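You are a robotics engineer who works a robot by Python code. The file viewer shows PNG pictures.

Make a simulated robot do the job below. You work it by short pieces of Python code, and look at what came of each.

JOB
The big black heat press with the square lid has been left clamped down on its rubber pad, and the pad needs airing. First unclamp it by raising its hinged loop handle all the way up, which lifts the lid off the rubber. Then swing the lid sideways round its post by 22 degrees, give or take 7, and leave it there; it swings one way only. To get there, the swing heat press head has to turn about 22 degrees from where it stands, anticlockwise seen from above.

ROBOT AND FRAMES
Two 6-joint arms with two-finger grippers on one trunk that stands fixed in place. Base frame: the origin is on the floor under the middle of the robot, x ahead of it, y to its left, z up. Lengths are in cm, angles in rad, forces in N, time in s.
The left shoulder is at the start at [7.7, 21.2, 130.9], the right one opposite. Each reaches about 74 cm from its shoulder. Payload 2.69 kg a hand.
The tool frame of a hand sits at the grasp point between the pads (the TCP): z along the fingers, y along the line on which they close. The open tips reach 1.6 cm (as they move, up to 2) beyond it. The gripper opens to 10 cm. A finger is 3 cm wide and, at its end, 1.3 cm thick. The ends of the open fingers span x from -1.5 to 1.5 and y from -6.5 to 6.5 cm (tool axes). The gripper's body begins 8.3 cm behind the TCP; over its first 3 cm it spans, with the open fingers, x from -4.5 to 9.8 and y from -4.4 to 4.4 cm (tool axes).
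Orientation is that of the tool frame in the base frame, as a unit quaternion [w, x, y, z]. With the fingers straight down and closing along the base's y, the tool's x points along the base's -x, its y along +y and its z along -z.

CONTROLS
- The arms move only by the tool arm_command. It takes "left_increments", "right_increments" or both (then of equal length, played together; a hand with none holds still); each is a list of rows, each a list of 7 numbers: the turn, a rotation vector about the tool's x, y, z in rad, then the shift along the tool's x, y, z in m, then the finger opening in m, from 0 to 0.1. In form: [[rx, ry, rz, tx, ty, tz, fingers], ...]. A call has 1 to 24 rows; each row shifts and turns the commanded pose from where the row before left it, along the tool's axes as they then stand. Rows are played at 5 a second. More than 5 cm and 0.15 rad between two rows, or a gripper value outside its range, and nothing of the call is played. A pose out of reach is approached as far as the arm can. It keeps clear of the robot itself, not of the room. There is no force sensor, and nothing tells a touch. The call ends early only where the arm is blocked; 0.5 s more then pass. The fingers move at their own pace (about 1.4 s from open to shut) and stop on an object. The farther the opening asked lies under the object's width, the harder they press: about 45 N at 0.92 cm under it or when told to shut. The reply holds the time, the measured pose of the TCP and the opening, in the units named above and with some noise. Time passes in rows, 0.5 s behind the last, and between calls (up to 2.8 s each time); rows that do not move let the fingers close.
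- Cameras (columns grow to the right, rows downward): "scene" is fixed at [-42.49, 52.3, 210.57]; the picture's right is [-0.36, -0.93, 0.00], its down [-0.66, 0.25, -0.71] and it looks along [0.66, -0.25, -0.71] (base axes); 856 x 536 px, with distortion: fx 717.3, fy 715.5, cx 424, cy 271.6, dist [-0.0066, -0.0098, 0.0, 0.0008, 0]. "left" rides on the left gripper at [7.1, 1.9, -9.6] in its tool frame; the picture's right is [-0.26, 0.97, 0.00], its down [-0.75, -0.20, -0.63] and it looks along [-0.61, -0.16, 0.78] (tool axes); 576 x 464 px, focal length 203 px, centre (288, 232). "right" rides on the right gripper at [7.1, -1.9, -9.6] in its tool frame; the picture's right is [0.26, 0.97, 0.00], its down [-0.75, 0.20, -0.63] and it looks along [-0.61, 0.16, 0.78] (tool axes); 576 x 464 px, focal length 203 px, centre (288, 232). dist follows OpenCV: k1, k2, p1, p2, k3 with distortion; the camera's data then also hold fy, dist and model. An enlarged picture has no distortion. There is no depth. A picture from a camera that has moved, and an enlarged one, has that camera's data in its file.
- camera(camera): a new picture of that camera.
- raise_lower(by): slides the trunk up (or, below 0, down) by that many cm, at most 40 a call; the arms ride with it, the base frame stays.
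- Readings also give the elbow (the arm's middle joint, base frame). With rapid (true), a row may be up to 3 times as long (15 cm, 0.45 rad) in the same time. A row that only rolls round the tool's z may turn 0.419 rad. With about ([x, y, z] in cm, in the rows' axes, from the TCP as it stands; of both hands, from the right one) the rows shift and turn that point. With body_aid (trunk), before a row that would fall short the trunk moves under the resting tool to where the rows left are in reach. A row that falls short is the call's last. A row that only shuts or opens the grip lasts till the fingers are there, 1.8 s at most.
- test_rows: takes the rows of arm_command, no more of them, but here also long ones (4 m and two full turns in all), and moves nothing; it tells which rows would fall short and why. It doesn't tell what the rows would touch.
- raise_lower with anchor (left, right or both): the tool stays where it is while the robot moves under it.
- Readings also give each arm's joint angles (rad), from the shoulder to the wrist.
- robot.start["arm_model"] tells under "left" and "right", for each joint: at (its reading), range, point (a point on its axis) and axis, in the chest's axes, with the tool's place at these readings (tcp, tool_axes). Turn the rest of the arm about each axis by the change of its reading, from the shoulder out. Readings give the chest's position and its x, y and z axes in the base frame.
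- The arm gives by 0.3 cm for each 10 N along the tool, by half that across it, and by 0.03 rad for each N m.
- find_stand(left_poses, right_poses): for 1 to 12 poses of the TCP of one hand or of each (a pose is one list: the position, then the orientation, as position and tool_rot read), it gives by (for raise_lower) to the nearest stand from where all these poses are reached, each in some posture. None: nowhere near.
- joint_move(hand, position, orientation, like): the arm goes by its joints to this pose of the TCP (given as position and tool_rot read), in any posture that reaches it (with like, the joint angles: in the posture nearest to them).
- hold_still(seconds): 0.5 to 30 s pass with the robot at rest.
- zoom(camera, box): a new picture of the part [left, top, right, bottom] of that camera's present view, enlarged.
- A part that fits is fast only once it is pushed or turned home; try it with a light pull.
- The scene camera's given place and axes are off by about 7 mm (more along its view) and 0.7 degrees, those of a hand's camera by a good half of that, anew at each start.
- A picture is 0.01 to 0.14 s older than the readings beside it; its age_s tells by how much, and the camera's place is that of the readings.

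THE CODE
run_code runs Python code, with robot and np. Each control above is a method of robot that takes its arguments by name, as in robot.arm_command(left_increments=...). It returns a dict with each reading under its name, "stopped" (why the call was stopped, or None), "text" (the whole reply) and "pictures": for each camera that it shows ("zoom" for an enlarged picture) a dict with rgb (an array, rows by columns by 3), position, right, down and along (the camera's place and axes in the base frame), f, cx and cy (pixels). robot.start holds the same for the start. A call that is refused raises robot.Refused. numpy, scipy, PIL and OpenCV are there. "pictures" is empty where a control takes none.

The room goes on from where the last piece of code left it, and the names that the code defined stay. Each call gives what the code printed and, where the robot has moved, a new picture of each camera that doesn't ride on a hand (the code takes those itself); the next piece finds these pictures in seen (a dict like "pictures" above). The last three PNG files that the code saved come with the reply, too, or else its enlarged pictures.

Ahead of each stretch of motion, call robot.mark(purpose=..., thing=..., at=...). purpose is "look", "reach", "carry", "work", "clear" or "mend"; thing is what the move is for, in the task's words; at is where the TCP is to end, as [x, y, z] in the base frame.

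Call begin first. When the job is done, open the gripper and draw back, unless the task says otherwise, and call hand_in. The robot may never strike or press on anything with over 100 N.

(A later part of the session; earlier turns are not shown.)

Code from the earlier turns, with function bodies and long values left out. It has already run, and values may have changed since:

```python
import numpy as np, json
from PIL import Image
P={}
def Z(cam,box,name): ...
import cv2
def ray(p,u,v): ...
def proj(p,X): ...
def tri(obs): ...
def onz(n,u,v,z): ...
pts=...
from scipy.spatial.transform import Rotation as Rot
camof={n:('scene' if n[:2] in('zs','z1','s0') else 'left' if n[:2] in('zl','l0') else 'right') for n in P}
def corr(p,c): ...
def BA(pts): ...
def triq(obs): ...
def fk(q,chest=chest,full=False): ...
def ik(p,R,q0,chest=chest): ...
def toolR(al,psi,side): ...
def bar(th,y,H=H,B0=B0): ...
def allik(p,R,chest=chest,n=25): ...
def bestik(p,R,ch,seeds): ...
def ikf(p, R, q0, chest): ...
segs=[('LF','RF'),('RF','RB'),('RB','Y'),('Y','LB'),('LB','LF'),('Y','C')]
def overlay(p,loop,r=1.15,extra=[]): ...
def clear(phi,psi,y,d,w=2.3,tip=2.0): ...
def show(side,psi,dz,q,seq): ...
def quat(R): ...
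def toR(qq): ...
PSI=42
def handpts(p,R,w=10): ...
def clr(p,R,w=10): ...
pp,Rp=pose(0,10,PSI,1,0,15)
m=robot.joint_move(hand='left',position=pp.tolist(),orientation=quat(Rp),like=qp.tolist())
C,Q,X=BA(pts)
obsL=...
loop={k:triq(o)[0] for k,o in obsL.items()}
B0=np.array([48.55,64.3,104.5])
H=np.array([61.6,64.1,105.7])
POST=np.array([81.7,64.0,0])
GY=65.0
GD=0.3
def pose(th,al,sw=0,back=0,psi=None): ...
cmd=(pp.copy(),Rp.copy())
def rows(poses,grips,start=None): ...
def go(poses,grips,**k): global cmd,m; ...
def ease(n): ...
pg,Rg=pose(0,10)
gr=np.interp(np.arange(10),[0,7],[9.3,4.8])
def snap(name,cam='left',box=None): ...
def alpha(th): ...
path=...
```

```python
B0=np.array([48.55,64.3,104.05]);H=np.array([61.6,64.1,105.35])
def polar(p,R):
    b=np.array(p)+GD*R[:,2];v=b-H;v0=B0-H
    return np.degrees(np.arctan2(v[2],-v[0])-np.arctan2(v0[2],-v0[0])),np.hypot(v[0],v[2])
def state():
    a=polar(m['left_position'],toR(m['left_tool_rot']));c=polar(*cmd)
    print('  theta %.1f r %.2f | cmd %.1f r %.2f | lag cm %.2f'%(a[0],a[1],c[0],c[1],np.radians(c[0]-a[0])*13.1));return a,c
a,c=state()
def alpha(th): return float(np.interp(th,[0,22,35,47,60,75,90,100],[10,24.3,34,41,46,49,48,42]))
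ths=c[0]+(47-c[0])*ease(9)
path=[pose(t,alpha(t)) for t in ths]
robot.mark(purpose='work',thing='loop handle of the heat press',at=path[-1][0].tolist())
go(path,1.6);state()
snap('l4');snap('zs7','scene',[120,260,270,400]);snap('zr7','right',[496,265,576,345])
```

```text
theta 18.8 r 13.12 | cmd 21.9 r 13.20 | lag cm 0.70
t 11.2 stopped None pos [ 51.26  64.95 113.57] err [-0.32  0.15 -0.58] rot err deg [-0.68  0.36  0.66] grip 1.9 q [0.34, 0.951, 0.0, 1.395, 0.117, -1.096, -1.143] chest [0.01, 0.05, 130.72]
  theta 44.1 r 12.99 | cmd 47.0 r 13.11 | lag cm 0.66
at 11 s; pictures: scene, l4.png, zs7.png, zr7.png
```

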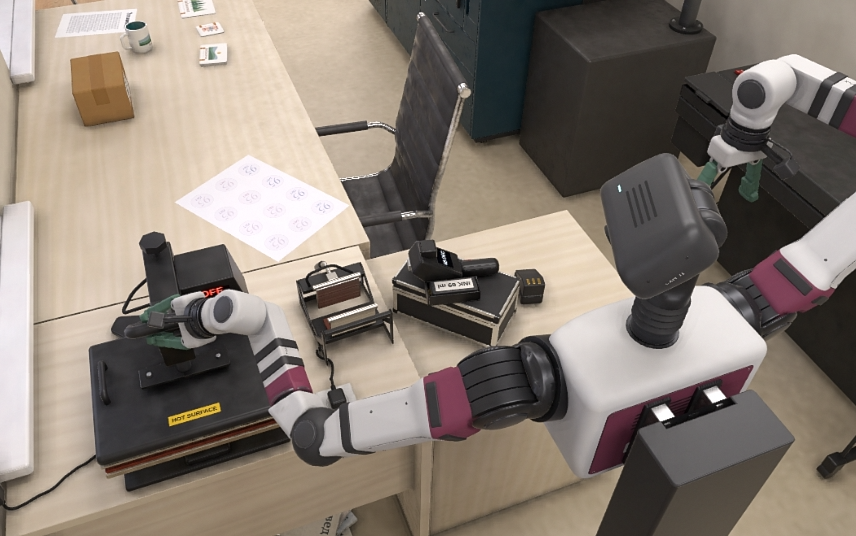

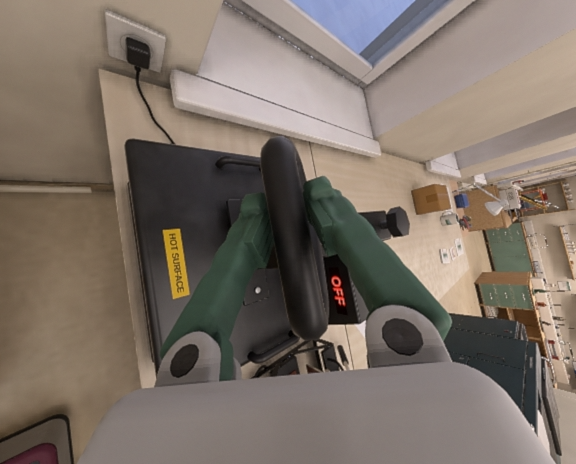

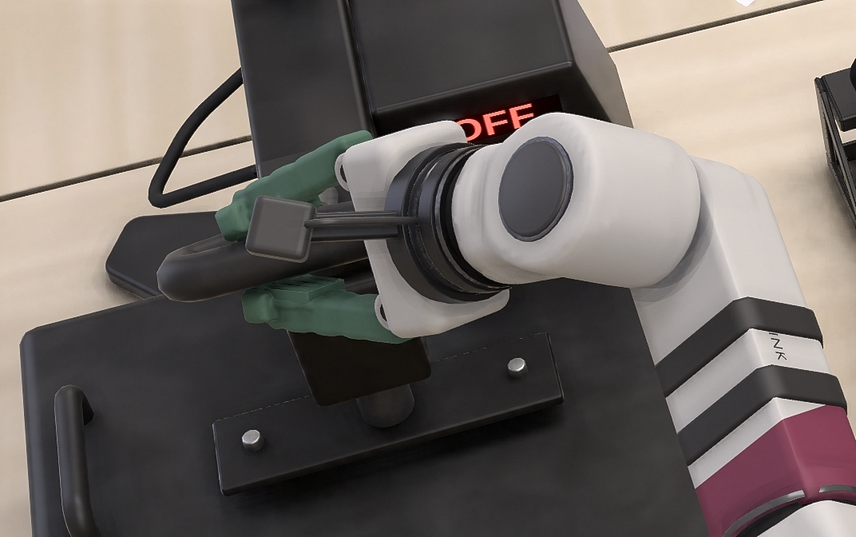

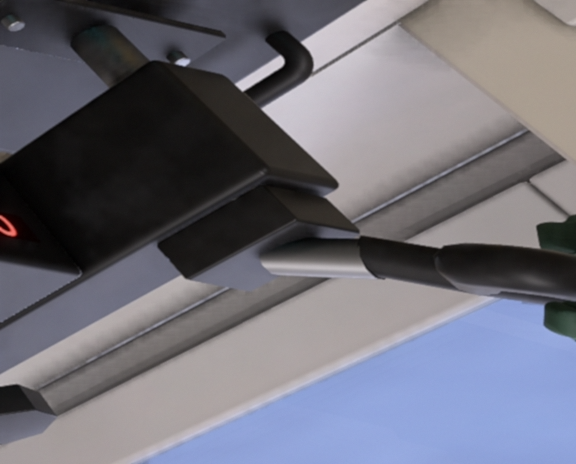

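```python
robot.mark(purpose='work',thing='loop handle of the heat press',at=pose(80,49)[0].tolist())
cur=47.;lag0=0.66;log=[]
for tgt in [56,60,64,68,72,76,80,84,88,92]:
    n=4 if tgt-cur>5 else 2
    ths=np.linspace(cur,tgt,n+1)[1:]
    go([pose(t,alpha(t)) for t in ths],1.6);a,c=state();cur=tgt
    lag=np.radians(c[0]-a[0])*13.1;log.append((tgt,a,lag))
    if m['stopped'] or lag>min(lag0,0.7)+0.22 or abs(a[1]-c[1])>0.5: break
    lag0=lag
snap('l5');snap('zs8','scene',[90,220,300,420]);snap('zr8','right',[486,265,576,365])
```

```text
t 12.5 stopped None pos [ 52.73  65.   115.13] err [-0.34  0.2  -0.47] rot err deg [-0.77  0.57  0.64] grip 1.84 q [0.464, 0.935, 0.0, 1.312, 0.136, -1.168, -1.267] chest [-0.02, 0.06, 130.72]
  theta 53.5 r 12.98 | cmd 56.0 r 13.11 | lag cm 0.57
t 13.3 stopped None pos [ 53.46  65.07 115.74] err [-0.33  0.27 -0.42] rot err deg [-0.51  0.44  0.45] grip 1.79 q [0.525, 0.92, 0.0, 1.258, 0.127, -1.183, -1.319] chest [-0.11, 0.02, 130.79]
  theta 57.7 r 12.98 | cmd 60.0 r 13.11 | lag cm 0.53
t 14.1 stopped None pos [ 54.15  64.98 116.09] err [-0.41  0.18 -0.58] rot err deg [-0.58  0.45  0.54] grip 1.72 q [0.576, 0.906, 0.0, 1.21, 0.117, -1.19, -1.356] chest [-0.12, 0.06, 130.79]
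  theta 61.1 r 12.85 | cmd 64.0 r 13.11 | lag cm 0.67
t 14.9 stopped None pos [ 55.    65.08 116.75] err [-0.36  0.28 -0.38] rot err deg [-0.32  0.45  0.77] grip 1.7 q [0.634, 0.89, 0.0, 1.15, 0.099, -1.19, -1.393] chest [0.02, 0.27, 130.86]
  theta 65.8 r 12.95 | cmd 68.0 r 13.11 | lag cm 0.50
t 15.8 stopped None pos [ 56.19  65.09 117.38] err [ 0.01  0.29 -0.15] rot err deg [-0.33  0.26  0.35] grip 1.62 q [0.698, 0.876, 0.0, 1.073, 0.086, -1.175, -1.431] chest [0.04, 0.1, 130.69]
  theta 71.8 r 12.98 | cmd 72.0 r 13.11 | lag cm 0.06
t 16.5 stopped None pos [ 57.13  64.95 117.8 ] err [ 0.09  0.15 -0.07] rot err deg [-0.25  0.06 -0.23] grip 1.61 q [0.75, 0.862, 0.0, 1.011, 0.075, -1.155, -1.466] chest [0.04, 0.12, 130.65]
  theta 76.3 r 13.02 | cmd 76.0 r 13.11 | lag cm -0.07
t 17.4 stopped None pos [ 57.48  64.82 117.88] err [-0.43  0.02 -0.26] rot err deg [-0.18  0.41  0.29] grip 1.63 q [0.794, 0.843, 0.0, 0.946, 0.045, -1.134, -1.473] chest [-0.01, 0.24, 130.78]
  theta 77.9 r 12.98 | cmd 80.0 r 13.11 | lag cm 0.49
at 17 s; pictures: scene, l5.png, zs8.png, zr8.png
```

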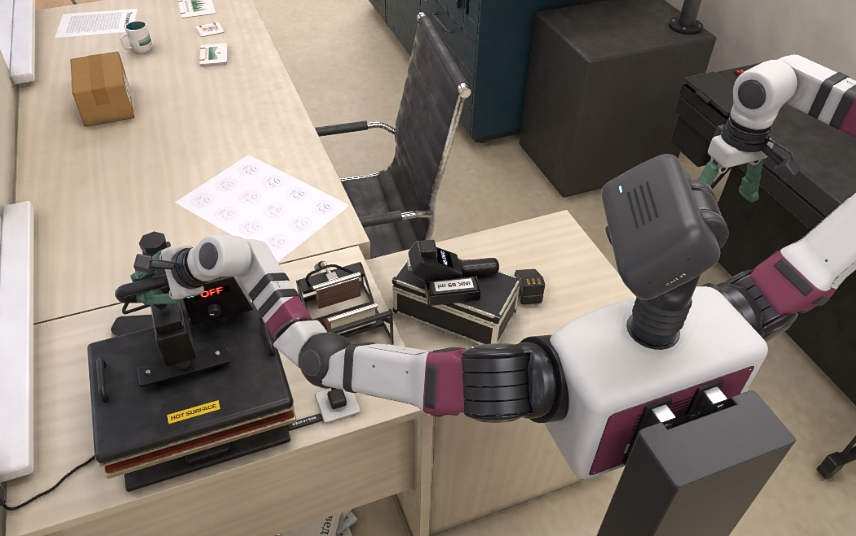

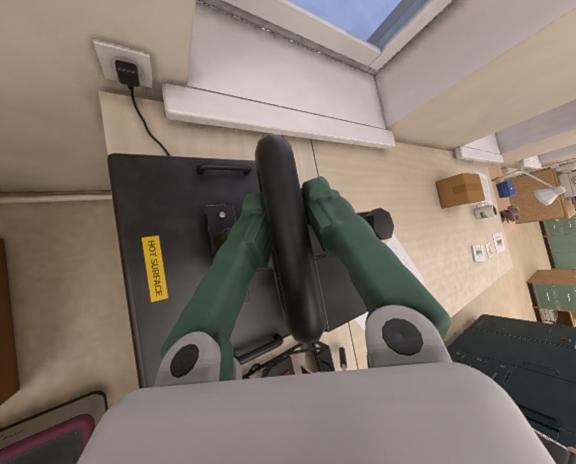

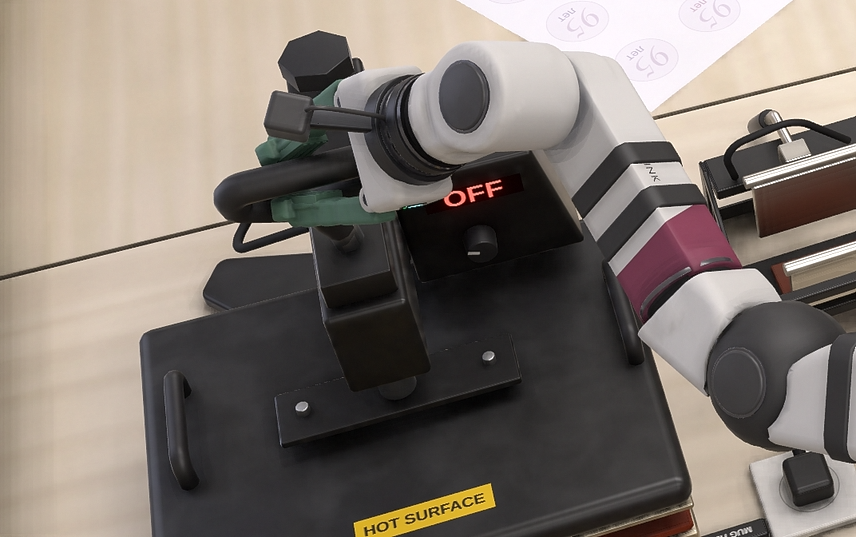

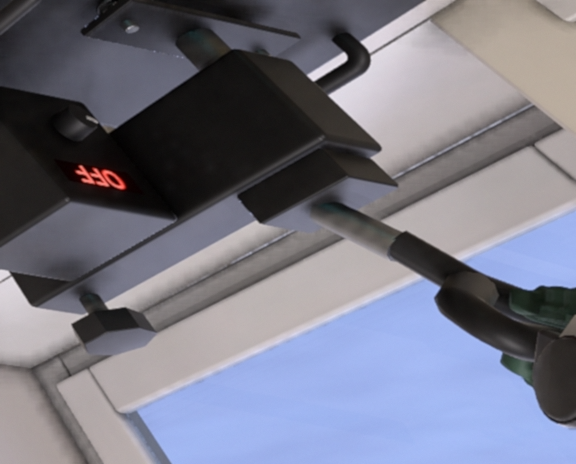

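```python
snap('zl8','left',[215,120,375,350])
def lift(n,uv,k):
    o,d=ray(Q[n],*uv);s=(X[k][0]-o[0])/d[0];p=o+s*d;return p-X[k]
for n,L,Rr in(('zs6',(255,368),None),('zs7',(251,438),(517,365)),('zs8',(302,407),(488,356))):
    print(n,lift(n,L,'screwL'),lift(n,Rr,'screwR') if Rr else None)
def rotloop(th,H=H+[0,0,0.3],sw=0):
    S=Rot.from_rotvec([0,0,np.radians(sw)])
    return {k:POST+S.apply(H+Rot.from_rotvec([0,np.radians(th),0]).apply(v-H)-POST) for k,v in loop.items()}
Image.fromarray(overlay(Q['zl8'],rotloop(77))).save('o1.png')
Image.fromarray(overlay(Q['zr8'],rotloop(77))).save('o2.png')
Image.fromarray(overlay(Q['zs8'],rotloop(77))).save('o3.png')
```

```text
zs6 [ 0.   -0.09  0.59] None
zs7 [ 0.   -0.04  1.19] [ 0.   -0.04  1.07]
zs8 [ 0.   -0.07  2.02] [0.   0.01 1.93]
at 17 s; pictures: o1.png, o2.png, o3.png
```

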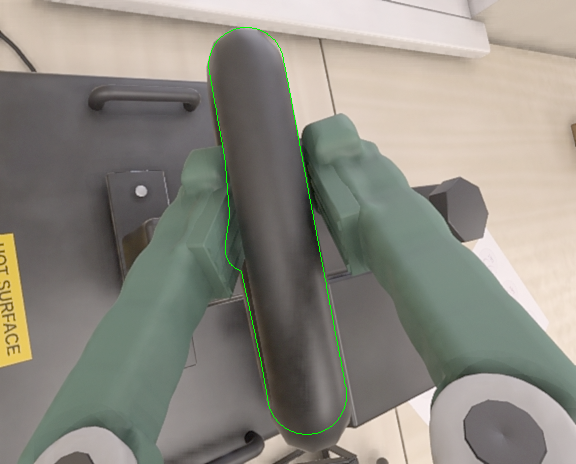

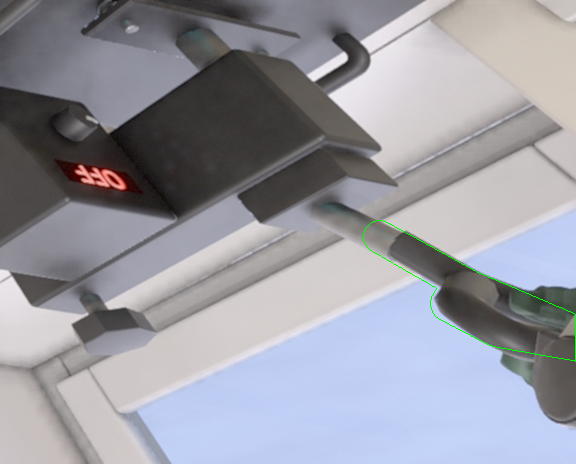

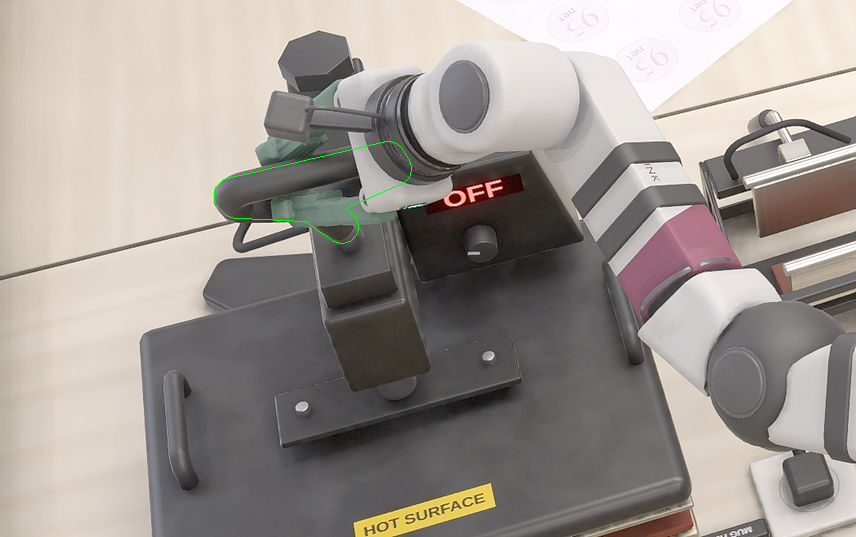

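```python
snap('a0','scene',[100,255,190,345]);snap('b0','right',[496,290,576,365])
robot.mark(purpose='work',thing='loop handle of the heat press',at=pose(82,alpha(82))[0].tolist())
go([pose(t,alpha(t)) for t in(81,82.2)],1.6);state()
snap('a1','scene',[100,255,190,345]);snap('b1','right',[496,290,576,365])
Image.fromarray(np.vstack([P['a0']['rgb'],P['a1']['rgb']])).save('cmp.png')
Image.fromarray(np.hstack([P['b0']['rgb'],P['b1']['rgb']])).save('cmp2.png')
snap('zs9','scene',[90,220,300,420])
def shift(n0,n1,box):
    g=lambda n:cv2.cvtColor(P[n]['rgb'],cv2.COLOR_RGB2GRAY).astype(np.float32)
    l_,t_,r_,b_=box;T=g(n0)[t_:b_,l_:r_];I=g(n1)
    W=np.array([[1,0,l_],[0,1,t_]],np.float32)
    cc,W=cv2.findTransformECC(T,I,W,cv2.MOTION_TRANSLATION,(3,100,1e-6),None,3)
    return W[:,2]-[l_,t_],round(cc,3)
print('handle end',shift('zs8','zs9',(205,165,250,228)),'screw',shift('zs8','zs9',(285,392,320,424)),'label',shift('zs8','zs9',(360,480,500,535)))
print('px per deg',proj(Q['zs8'],rotloop(78)['LF'])-proj(Q['zs8'],rotloop(77)['LF']))
```

```text
t 18.1 stopped None pos [ 57.76  64.91 117.83] err [-0.63  0.11 -0.44] rot err deg [-0.43  0.42  0.52] grip 1.69 q [0.817, 0.834, 0.0, 0.904, 0.035, -1.115, -1.477] chest [-0.42, -0.03, 130.67]
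  theta 79.0 r 12.85 | cmd 82.2 r 13.11 | lag cm 0.74
handle end (array([-0.12, -0.44]), 0.996) screw (array([-0.07, -0.05]), 0.999) label (array([-0.05, -0.05]), 1.0)
px per deg [-0.57 -2.96]
at 18 s; pictures: scene, cmp.png, cmp2.png, zs9.png
```

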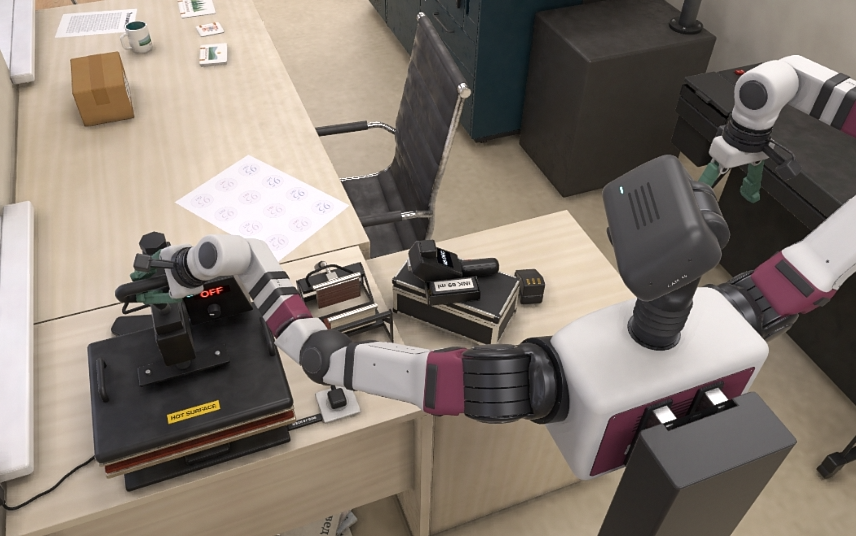

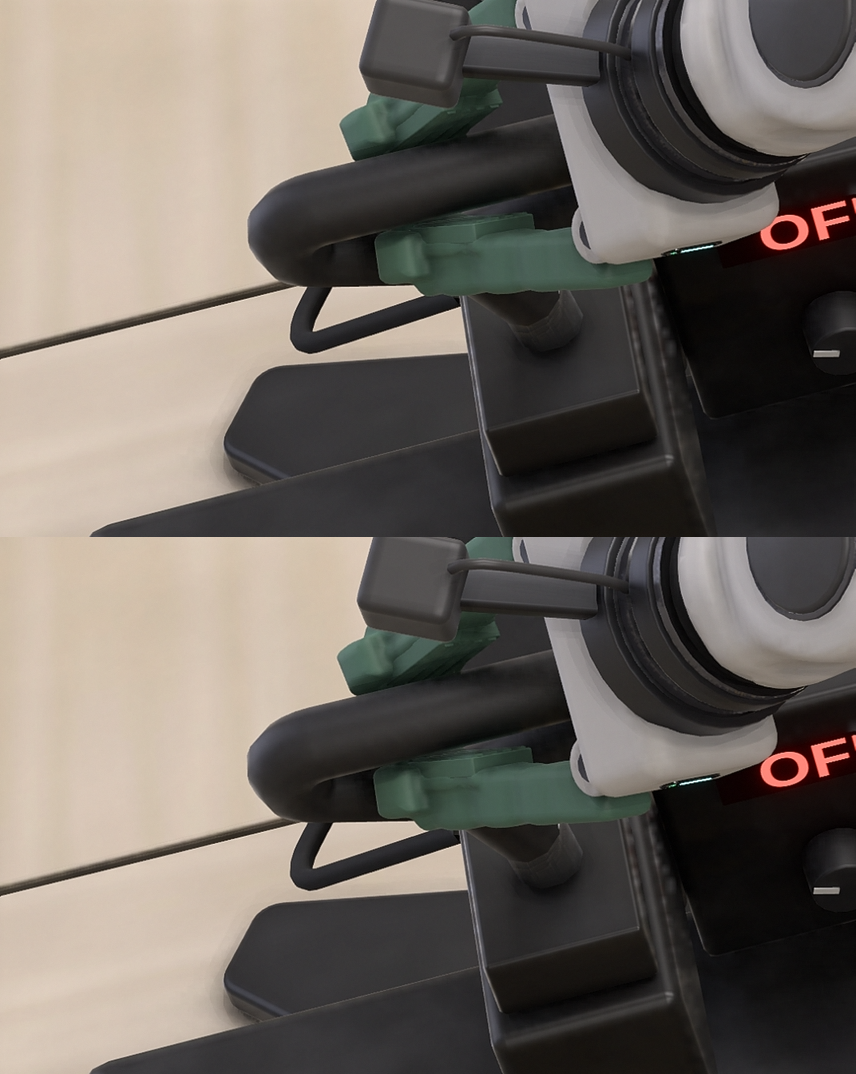

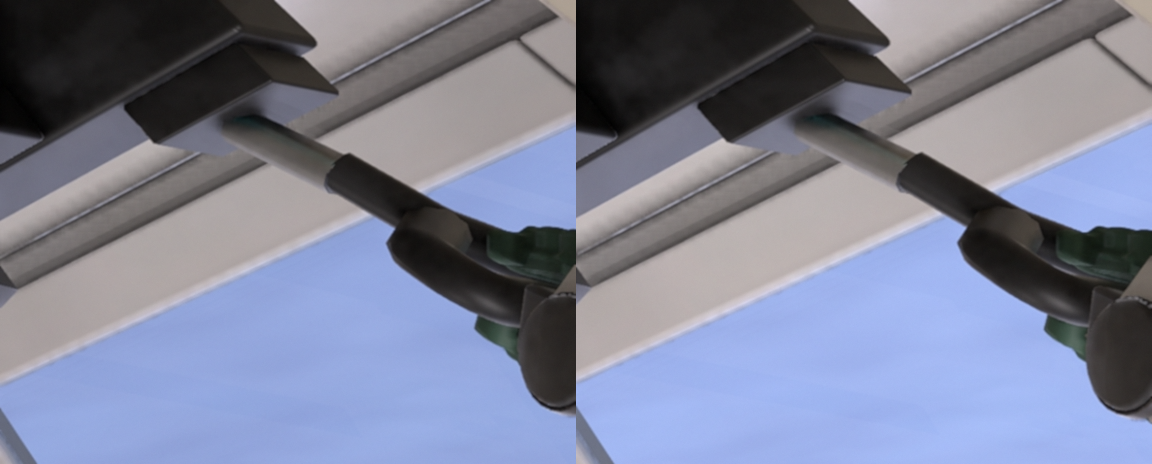

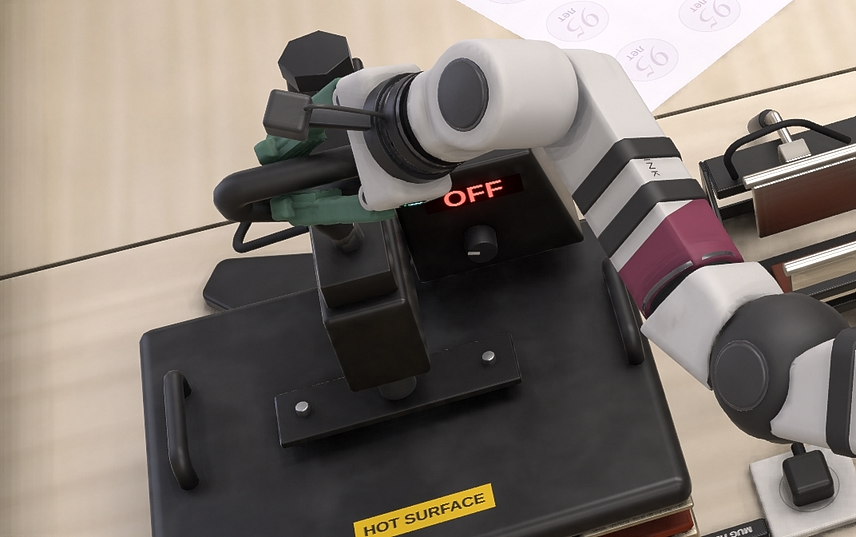

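```python
for k,o in {'mug FL foot':[('zs3',530,402),('zl3',277,135)],'mug FL top':[('zs3',523,343),('zl3',281,172)],'mug BL top':[('zs3',476,251),('zl3',303,265)],
 'lever':[('zs3',520,222),('zl3',264,286)],'clampL':[('zs3',505,262),('zl3',296,243)],'plug':[('zs3',548,458),('zl3',266,68)]}.items(): print(k,*triq(o))
for sw in(15,22,25,29):
    S=Rot.from_rotvec([0,0,np.radians(sw)])
    print(sw,[POST+S.apply(np.array(c)-POST) for c in([44.8,45.1,88],[75.2,45.1,88],[75.2,83.2,88])])
o,d=ray(Q['zl6'],268,138);n=np.array([-d[1],d[0]])/np.hypot(d[0],d[1]);print('post edge offset',n@(POST[:2]-o[:2]))
# underside of the lid and top of the pad, front-left corner
for k,uv in {'lid under':(82,45),'rubber':(74,66),'tray':(51,70)}.items():
    o,d=ray(Q['zl5'],*uv);print(k,o+d*(45.2-o[0])/d[0])
q=np.array(m['left_joint angles'])
for sw,back in((0,0),(8,0),(16,0),(22,0),(24,0),(22,6),(22,12)):
    q,e=ik(*pose(79.5,48.5,sw,back),q);print(sw,back,round(e,2),q)
Image.fromarray(P['zl3']['rgb'][110:310,140:340]).resize((800,800),Image.BICUBIC).save('m1.png')
Image.fromarray(P['l1']['rgb'][280:390,200:340]).resize((840,660),Image.BICUBIC).save('m2.png')
snap('zm','scene',[280,240,420,400])
```

```text
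mug FL foot [62.85 34.92 75.66] [0.5, 0.5]
mug FL top [62.45 34.33 87.23] [0.14, 0.14]
mug BL top [84.94 35.4  82.76] [0.06, 0.06]
lever [87.99 28.22 83.01] [0.02, 0.02]
clampL [68.29 34.17 95.93] [0.22, 0.22]
plug [50.85 35.21 78.62] [0.08, 0.08]
15 [array([50.95, 36.19, 88.  ]), array([80.31, 44.06, 88.  ]), array([70.45, 80.86, 88.  ])]
22 [array([54.57, 32.65, 88.  ]), array([82.75, 44.04, 88.  ]), array([68.48, 79.37, 88.  ])]
25 [array([56.24, 31.28, 88.  ]), array([83.8 , 44.12, 88.  ]), array([67.69, 78.65, 88.  ])]
29 [array([58.59, 29.58, 88.  ]), array([85.18, 44.32, 88.  ]), array([66.71, 77.64, 88.  ])]
post edge offset 2.12024244163608
lid under [45.2  82.77 85.15]
rubber [45.2  81.97 84.31]
tray [45.2  82.62 82.53]
0 0 0.0 [ 0.79  0.85  0.    0.96  0.05 -1.13 -1.47]
8 0 0.0 [ 0.82  0.74  0.    0.99 -0.15 -1.28 -1.32]
16 0 0.0 [ 0.91  0.64  0.    0.91 -0.33 -1.38 -1.18]
22 0 0.0 [ 1.    0.56  0.    0.76 -0.45 -1.42 -1.07]
24 0 0.0 [ 1.04  0.54  0.    0.69 -0.49 -1.42 -1.02]
22 6 0.0 [ 0.98  0.5   0.    1.03 -0.49 -1.66 -1.15]
22 12 0.0 [ 1.02  0.43  0.    1.18 -0.57 -1.83 -1.22]
at 18 s; pictures: m1.png, m2.png, zm.png
```

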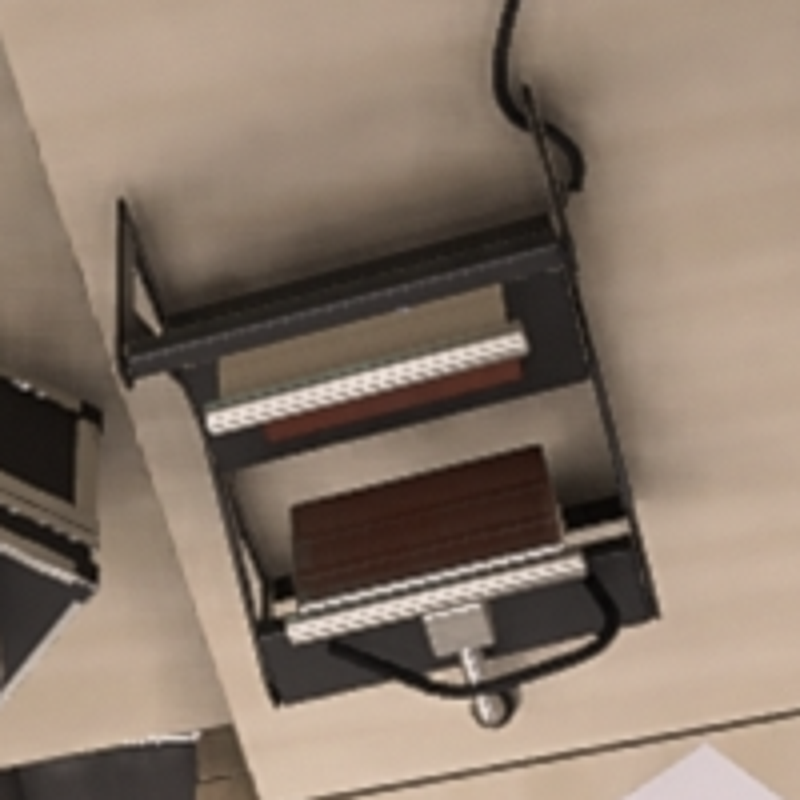

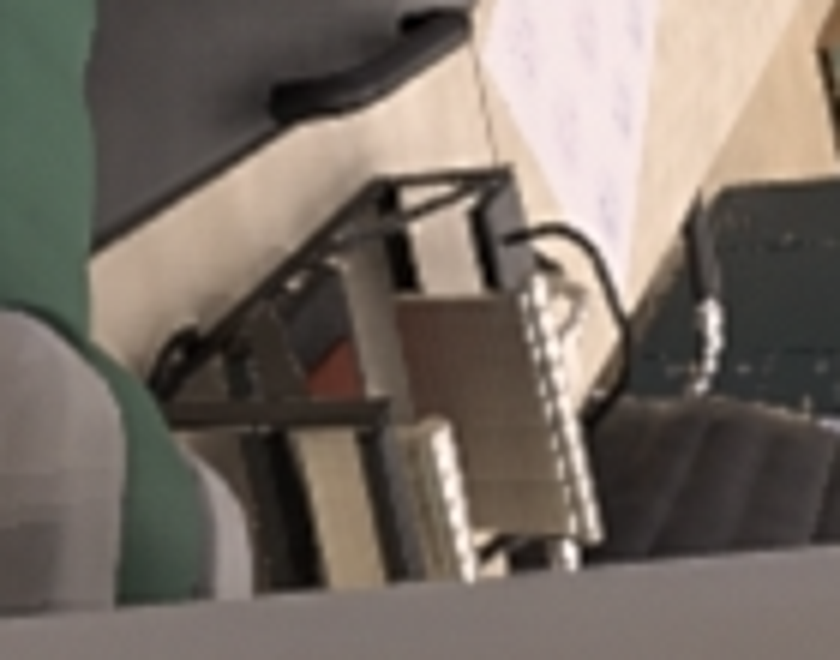

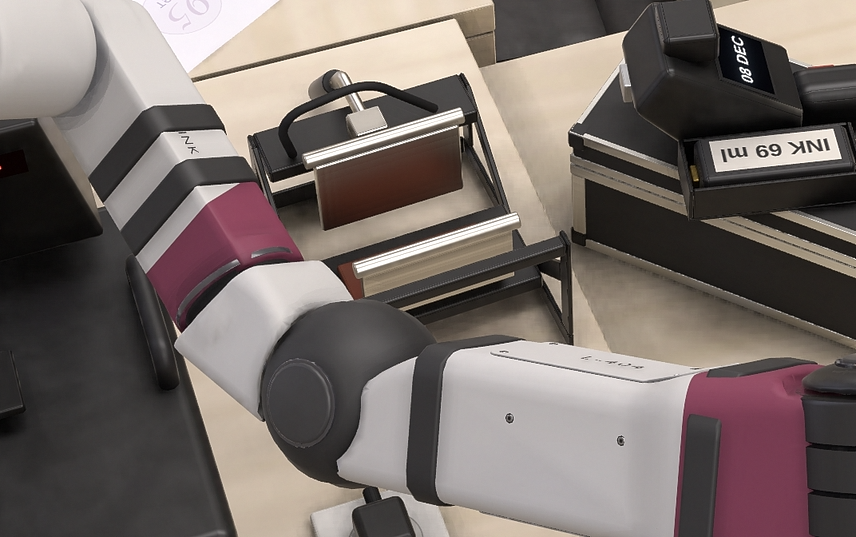

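```python
def lidclear(pnt,sw):
    v=Rot.from_rotvec([0,0,-np.radians(sw)]).apply(pnt-POST)+POST
    return 45.1-v[1]
for k,o in {'FL foot':[('zs3',530,402),('zl3',272,132),('l1',227.5,348)],'FL top':[('zs3',523,343),('zl3',282,173),('l1',264.7,347)],'BL top':[('zs3',476,251),('zl3',304,264),('l1',285,307.5)],
 'front clamp':[('zs3',526,320),('zl3',271,195),('l1',273,350)],'rear clamp':[('zs3',505,262),('zl3',286,251),('l1',289,326)]}.items():
    p,r=triq(o);print(k,p,r,'side clearance',[round(float(lidclear(p,s)),1) for s in(19,20,21,22,24)])
```

```text
FL foot [61.46 34.87 77.87] [0.64, 0.43, 0.9] side clearance [2.1, 1.6, 1.0, 0.5, -0.5]
FL top [63.2  34.44 86.52] [0.14, 0.17, 0.24] side clearance [3.0, 2.5, 2.1, 1.6, 0.6]
BL top [84.14 35.53 83.47] [0.04, 0.02, 0.02] side clearance [8.8, 8.7, 8.6, 8.4, 8.1]
front clamp [66.3  32.57 86.77] [0.45, 0.27, 0.18] side clearance [5.8, 5.4, 4.9, 4.5, 3.5]
rear clamp [77.45 32.81 86.69] [0.08, 0.13, 0.16] side clearance [9.2, 9.0, 8.7, 8.4, 7.9]
at 18 s; pictures: none, as the robot has not moved
```

```python
robot.mark(purpose='work',thing='swing heat press head',at=pose(79.3,48.6,21)[0].tolist())
path=[pose(80.5,48.6),pose(79.3,48.6),pose(79.3,48.6)]+[pose(79.3,48.6,s) for s in 6*ease(6)]
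go(path,[1.2,0.9,0.9]+[0.9]*6)
snap('zs10','scene',[70,220,330,500]);snap('zl9','left',[215,120,375,350])
def label(n):
    im=P[n]['rgb'].astype(int);mk=((im[...,0]>150)&(im[...,1]>110)&(im[...,2]<80)&(im[...,0]-im[...,2]>110)).astype(np.uint8)
    mk=cv2.morphologyEx(mk,cv2.MORPH_CLOSE,np.ones((5,5),np.uint8))
    cs,_=cv2.findContours(mk,cv2.RETR_EXTERNAL,cv2.CHAIN_APPROX_NONE);c=max(cs,key=cv2.contourArea)
    return c[:,0,:].astype(float)
def labelpose(n,zl):
    c=label(n);W=[]
    for u,v in c:
        o,d=ray(Q[n],u,v);W.append((o+d*(zl-o[2])/d[2])[:2])
    M=cv2.moments(np.array(W,np.float32));cen=np.array([M['m10'],M['m01']])/M['m00']
    ang=np.degrees(0.5*np.arctan2(2*M['mu11'],M['mu20']-M['mu02']))%180-90
    v=cen-POST[:2]
    return cen,ang,np.degrees(np.arctan2(-v[1],-v[0])),np.linalg.norm(v)
print(labelpose('z1',88.1));print(labelpose('zs10',90.1))
```

```text
t 20.3 stopped None pos [ 57.58  62.81 117.76] err [-0.22  0.52 -0.34] rot err deg [-0.19  0.27  0.19] grip 1.45 q [0.81, 0.773, 0.0, 0.983, -0.096, -1.246, -1.354] chest [-0.1, 0.31, 130.77]
(array([49.34, 64.25]), np.float64(-0.2071917577162452), np.float64(-0.4451201883810991), np.float64(32.35634654484262))
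(array([49.41, 61.26]), np.float64(5.08530174585475), np.float64(4.850023379153613), np.float64(32.40770851380964))
at 20 s; pictures: scene, zs10.png, zl9.png
```

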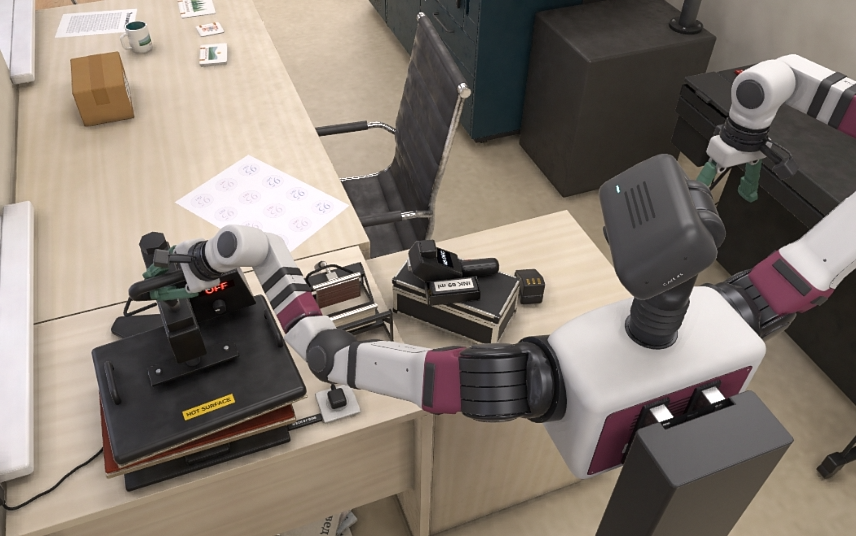

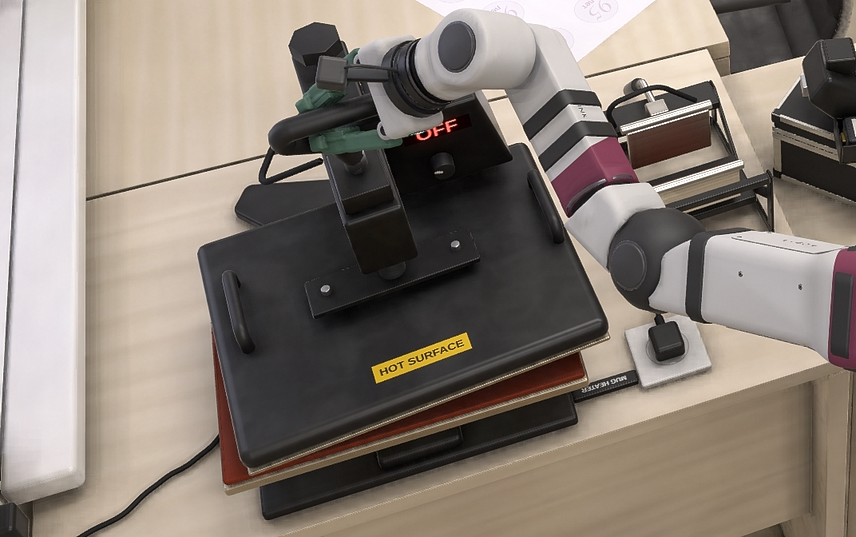

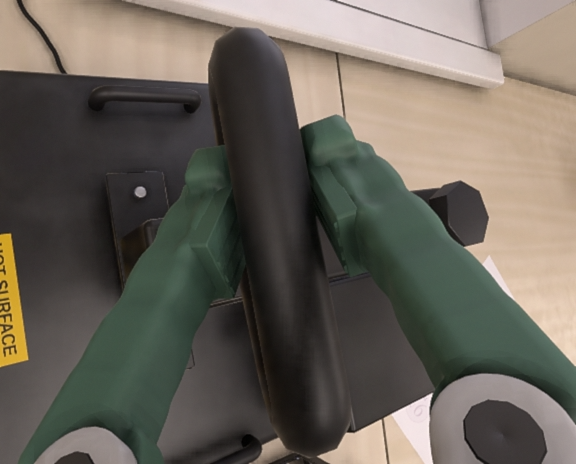

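```python
path=[pose(79.3,48.6,6+16*s) for s in ease(13)]
robot.mark(purpose='work',thing='swing heat press head',at=path[-1][0].tolist())
go(path,0.9)
snap('zs11','scene',[70,220,370,500]);snap('l6')
print(labelpose('zs11',90.1))
```

```text
t 23.1 stopped None pos [ 58.86  56.44 117.64] err [-0.34  0.67 -0.46] rot err deg [-0.42  0.34  0.16] grip 1.46 q [0.991, 0.569, 0.0, 0.77, -0.443, -1.421, -1.075] chest [-0.13, 0.28, 130.77]
(array([51.35, 52.65]), np.float64(20.68274711289469), np.float64(20.512814616021096), np.float64(32.40062021647614))
at 23 s; pictures: scene, zs11.png, l6.png
```

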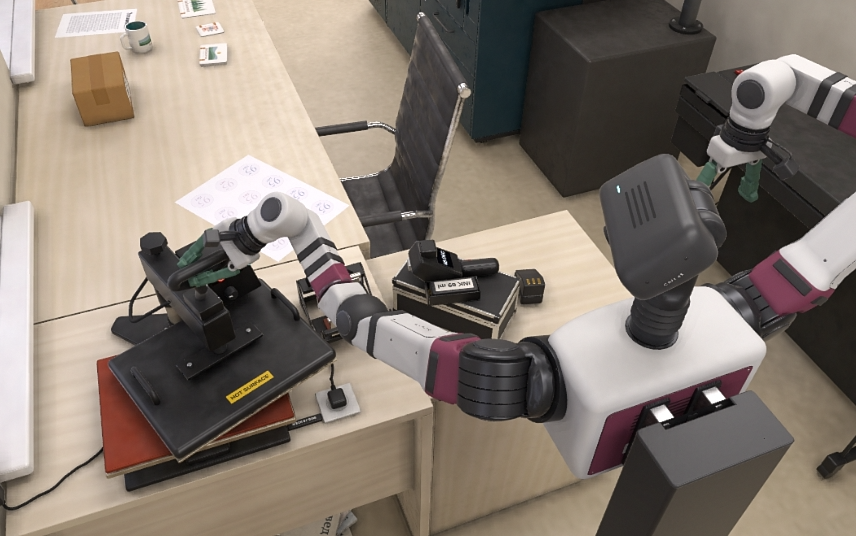

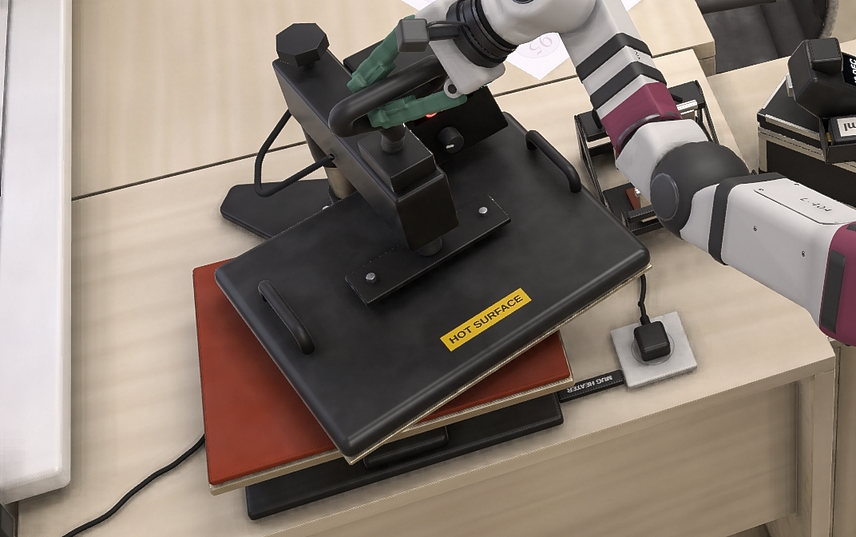

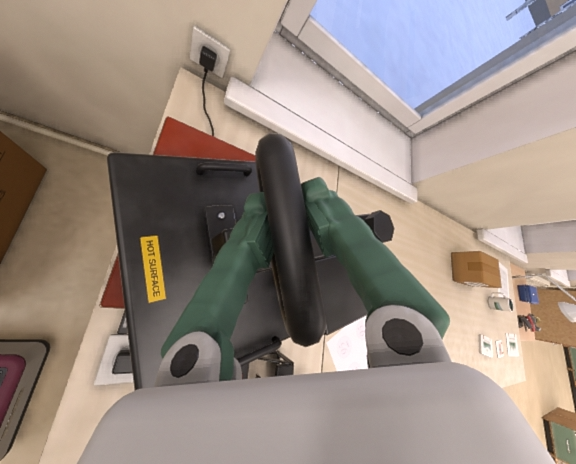

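```python
pm=np.array(m['left_position']);Rm=cmd[1]
lp=rotloop(77,sw=20.9);S=np.vstack([np.linspace(lp[a],lp[b],30) for a,b in segs])
def fclear(p,R,w):
    L=(S-p)@R;mm=[]
    for s in(1,-1):
        lo=np.array([-1.5,min(s*w/2,s*(w/2+1.5)),-8]);hi=np.array([1.5,max(s*w/2,s*(w/2+1.5)),2])
        mm.append(np.linalg.norm(np.maximum(0,np.maximum(lo-L,L-hi)),axis=1).min()-1.15)
    mm.append(np.linalg.norm(np.maximum(0,np.maximum(np.array([-4.5,-4.4,-14])-L,L-np.array([9.8,4.4,-8.3]))),axis=1).min()-1.15)
    return np.round(mm,2)
for w in(2.3,4,6,8): print(w,[fclear(pm-b*Rm[:,2],Rm,w) for b in(0,1.5,3,5,8)])
back=15*ease(10)
path=[(pm,Rm)]*4+[(pm-b*Rm[:,2]+np.array([-0.02*b*b,0,0]),Rm) for b in back]
gr=[3,4.5,6,6.5]+list(np.linspace(7,10,10))
print(robot.test_rows(left_increments=rows(path,gr))['text'])
q=np.array(m['left_joint angles'])
for p_ in path[4::3]:
    q,e=ik(*p_,q);print(p_[0],round(e,2),q,fk(q,full=True)[2][3])
```

```text
2.3 [array([-0.16,  0.06,  2.98]), array([-0.15,  0.06,  4.48]), array([-0.09,  0.06,  5.98]), array([0.23, 0.29, 7.98]), array([ 2.07,  2.06, 10.98])]
4 [array([0.68, 0.38, 2.98]), array([0.7 , 0.91, 4.48]), array([0.76, 0.91, 5.98]), array([0.98, 1.04, 7.98]), array([ 2.47,  2.45, 10.98])]
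6 [array([1.68, 1.09, 2.98]), array([1.7 , 1.7 , 4.48]), array([1.76, 1.9 , 5.98]), array([1.92, 1.99, 7.98]), array([ 3.11,  3.08, 10.98])]
8 [array([2.68, 1.94, 2.98]), array([2.7 , 2.43, 4.48]), array([2.76, 2.9 , 5.98]), array([2.9 , 2.96, 7.98]), array([ 3.87,  3.83, 10.98])]
left hand would fall short: row 13, 14 (row 13: joint 5 at its end (1 is at the shoulder); short by 0.5 cm and 0.0 rad; the last pose is in reach with the trunk moved by 5.0 cm; with body_aid the robot looks for a place from which the rows are in reach)
[ 58.77  56.1  117.87] 0.0 [ 0.98  0.57  0.    0.8  -0.44 -1.43 -1.08] [ 33.1   32.27 121.2 ]
[ 57.22  52.19 120.58] 0.0 [ 0.94  0.53  0.    1.06 -0.46 -1.65 -1.15] [ 32.74  31.55 119.71]
[ 53.68  46.98 124.2 ] 0.0 [ 0.92  0.47  0.    1.38 -0.55 -1.92 -1.27] [ 32.69  30.05 118.44]
[ 51.28  44.37 126.  ] 0.7 [ 0.91  0.42  0.    1.51 -0.65 -2.01 -1.35] [ 32.74  28.81 117.76]
at 23 s; pictures: scene
```

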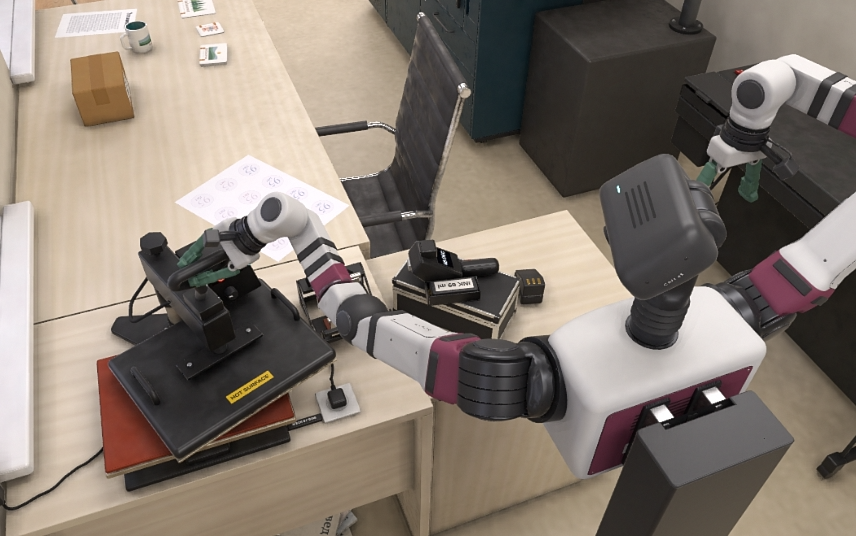

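```python
def retreat(b):
    e=max(0,b-5)/11
    return pm-b*Rm[:,2]+np.array([-7*e*e,0,-1.5*e*e]),Rot.from_rotvec([0,0,np.radians(-22*e**1.5)]).as_matrix()@Rm
path=[(pm,Rm)]*4+[retreat(b) for b in 16*ease(12)]
gr=[3,4.5,6,6.5]+list(np.linspace(7,10,8))+[10]*4
print([float(fclear(p_,R_,g).min()) for (p_,R_),g in zip(path,gr)])
t=robot.test_rows(left_increments=rows(path,gr))['text'];print(t)
if 'every row' in t:
    robot.mark(purpose='clear',thing='loop handle of the heat press',at=path[-1][0].tolist())
    go(path,gr)
    snap('zs12','scene',[70,220,370,500]);snap('l7')
    print(labelpose('zs12',90.1))
    Image.fromarray(overlay(Q['zs12'],lp)).save('o.png')
    print('handle end',shift('zs11','zs12',(322,100,350,138)),'screw',shift('zs11','zs12',(355,262,388,292)))
```

```text
[0.15, 0.53, 1.09, 1.3, 1.63, 2.1, 2.67, 2.95, 3.42, 4.12, 5.17, 6.72, 8.47, 10.16, 11.41, 11.89]
left hand would fall short: row 14, 15, 16 (row 14: joint 5 at its end (1 is at the shoulder); short by 0.5 cm and 0.017 rad; the last pose is in reach with the trunk moved by 5.0 cm; with body_aid the robot looks for a place from which the rows are in reach)
at 23 s; pictures: scene
```

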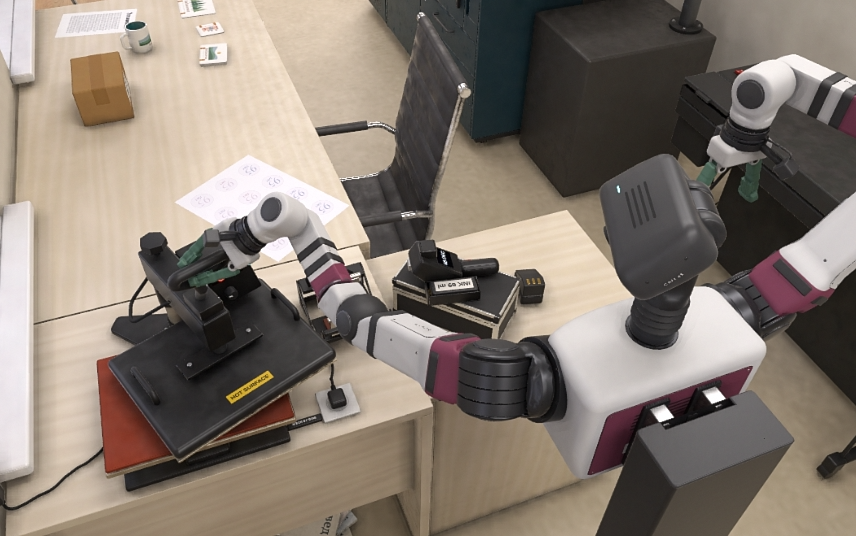

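```python
axl=np.cross([0,0,1],Rm[:,2]);axl/=np.linalg.norm(axl)
def retreat(b):
    e=max(0,b-5)/11
    return pm-b*Rm[:,2]+np.array([-5*e*e,0,-2.5*e*e]),Rot.from_rotvec(np.radians(-12*e**1.5)*np.array([0,0,1])+np.radians(-17*e**1.5)*axl).as_matrix()@Rm
path=[(pm,Rm)]*4+[retreat(b) for b in 16*ease(12)]
print([float(fclear(p_,R_,g).min()) for (p_,R_),g in zip(path,gr)])
t=robot.test_rows(left_increments=rows(path,gr))['text'];print(t)
if 'every row' in t:
    robot.mark(purpose='clear',thing='loop handle of the heat press',at=path[-1][0].tolist())
    go(path,gr)
    snap('zs12','scene',[70,220,370,500]);snap('l7')
    print(labelpose('zs12',90.1))
    Image.fromarray(overlay(Q['zs12'],lp)).save('o.png')
    print('handle end',shift('zs11','zs12',(322,100,350,138)),'screw',shift('zs11','zs12',(355,262,388,292)))
```

```text
[0.15, 0.53, 1.09, 1.3, 1.63, 2.1, 2.67, 2.95, 3.44, 4.19, 5.21, 6.59, 8.02, 9.37, 10.34, 10.72]
every row is in reach
t 27.3 stopped None pos [ 50.51  43.5  124.03] err [-0.07 -0.07 -0.03] rot err deg [-0.09  0.08  0.03] grip 10.0 q [0.651, 0.316, 0.0, 1.777, -0.824, -1.712, -1.485] chest [-0.02, -0.01, 130.85]
(array([51.38, 52.6 ]), np.float64(20.75185106030058), np.float64(20.60571275974793), np.float64(32.391311127050066))
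handle end (array([ 0.3 , -0.21]), 0.996) screw (array([ 0.32, -0.11]), 0.995)
at 27 s; pictures: scene, zs12.png, l7.png, o.png
```

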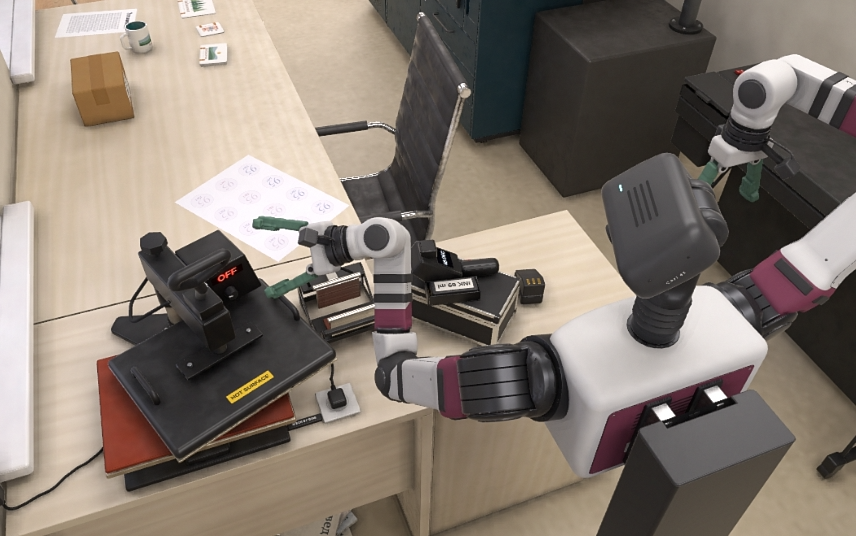

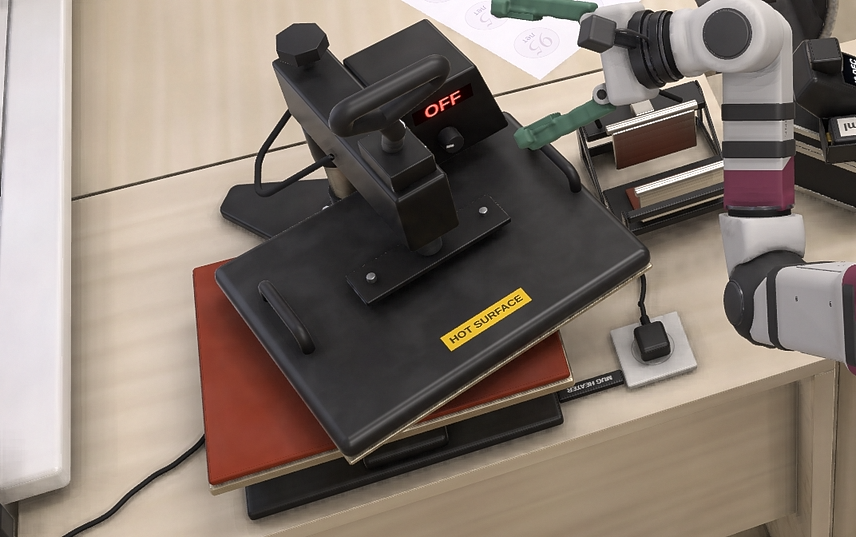

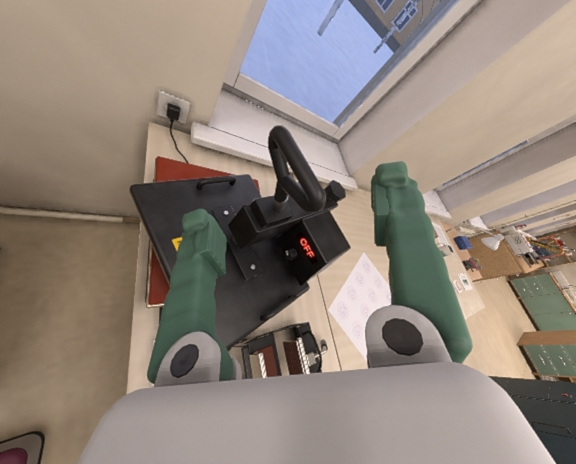

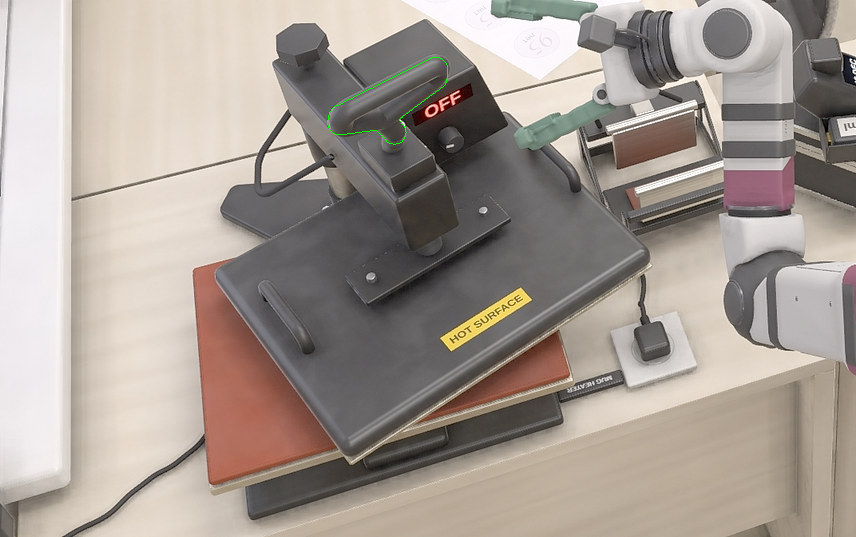

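```python
robot.hold_still(seconds=2)
snap('zs13','scene',[70,220,370,500]);snap('s1','scene')
print(labelpose('zs13',90.1),'start',labelpose('z1',88.1))
print('handle',shift('zs12','zs13',(322,50,452,140)),'screw',shift('zs12','zs13',(355,262,388,292)))
for k,b in {'base':(122,470,160,494),'socket':(315,392,362,424),'mug press':(298,276,330,320),'box':(66,48,136,128),'ink':(432,275,482,298),'foot':(108,315,130,338)}.items():
    try: print(k,shift('s0','s1',b))
    except Exception as e: print(k,'no match')
print('mug clamp',shift('zs3','zs3',(500,255,540,300))[0],proj(Q['zs13'],triq([('zs3',476,251),('zl3',304,264),('l1',285,307.5)])[0]),proj(Q['zs13'],triq([('zs3',505,262),('zl3',286,251),('l1',289,326)])[0]))
snap('zl10','left',[215,110,365,290])
for th in(75,77,80): print(th,proj(Q['zl10'],rotloop(th,sw=21)['RF']))
Image.fromarray(overlay(Q['zl10'],rotloop(77,sw=21))).save('o.png')
```

```text
(array([51.38, 52.6 ]), np.float64(20.752918894707534), np.float64(20.605771402276527), np.float64(32.392446832252844)) start (array([49.34, 64.25]), np.float64(-0.2071917577162452), np.float64(-0.4451201883810991), np.float64(32.35634654484262))
handle (array([-0.,  0.]), 0.999) screw (array([-0.02, -0.  ]), 0.999)
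base (array([0.08, 0.09]), 0.998)
socket (array([-0.12, -0.12]), 0.968)
mug press (array([ 0.31, -0.16]), 0.906)
box (array([0.01, 0.01]), 1.0)
ink (array([ 0.01, -0.01]), 1.0)
foot (array([-0.03,  0.02]), 0.996)
mug clamp [0.01 0.  ] [575.24 115.67] [606.62 127.97]
75 [344.73 231.88]
77 [352.07 228.81]
80 [362.61 224.56]
at 29 s; pictures: scene, s1.png, zl10.png, o.png
```

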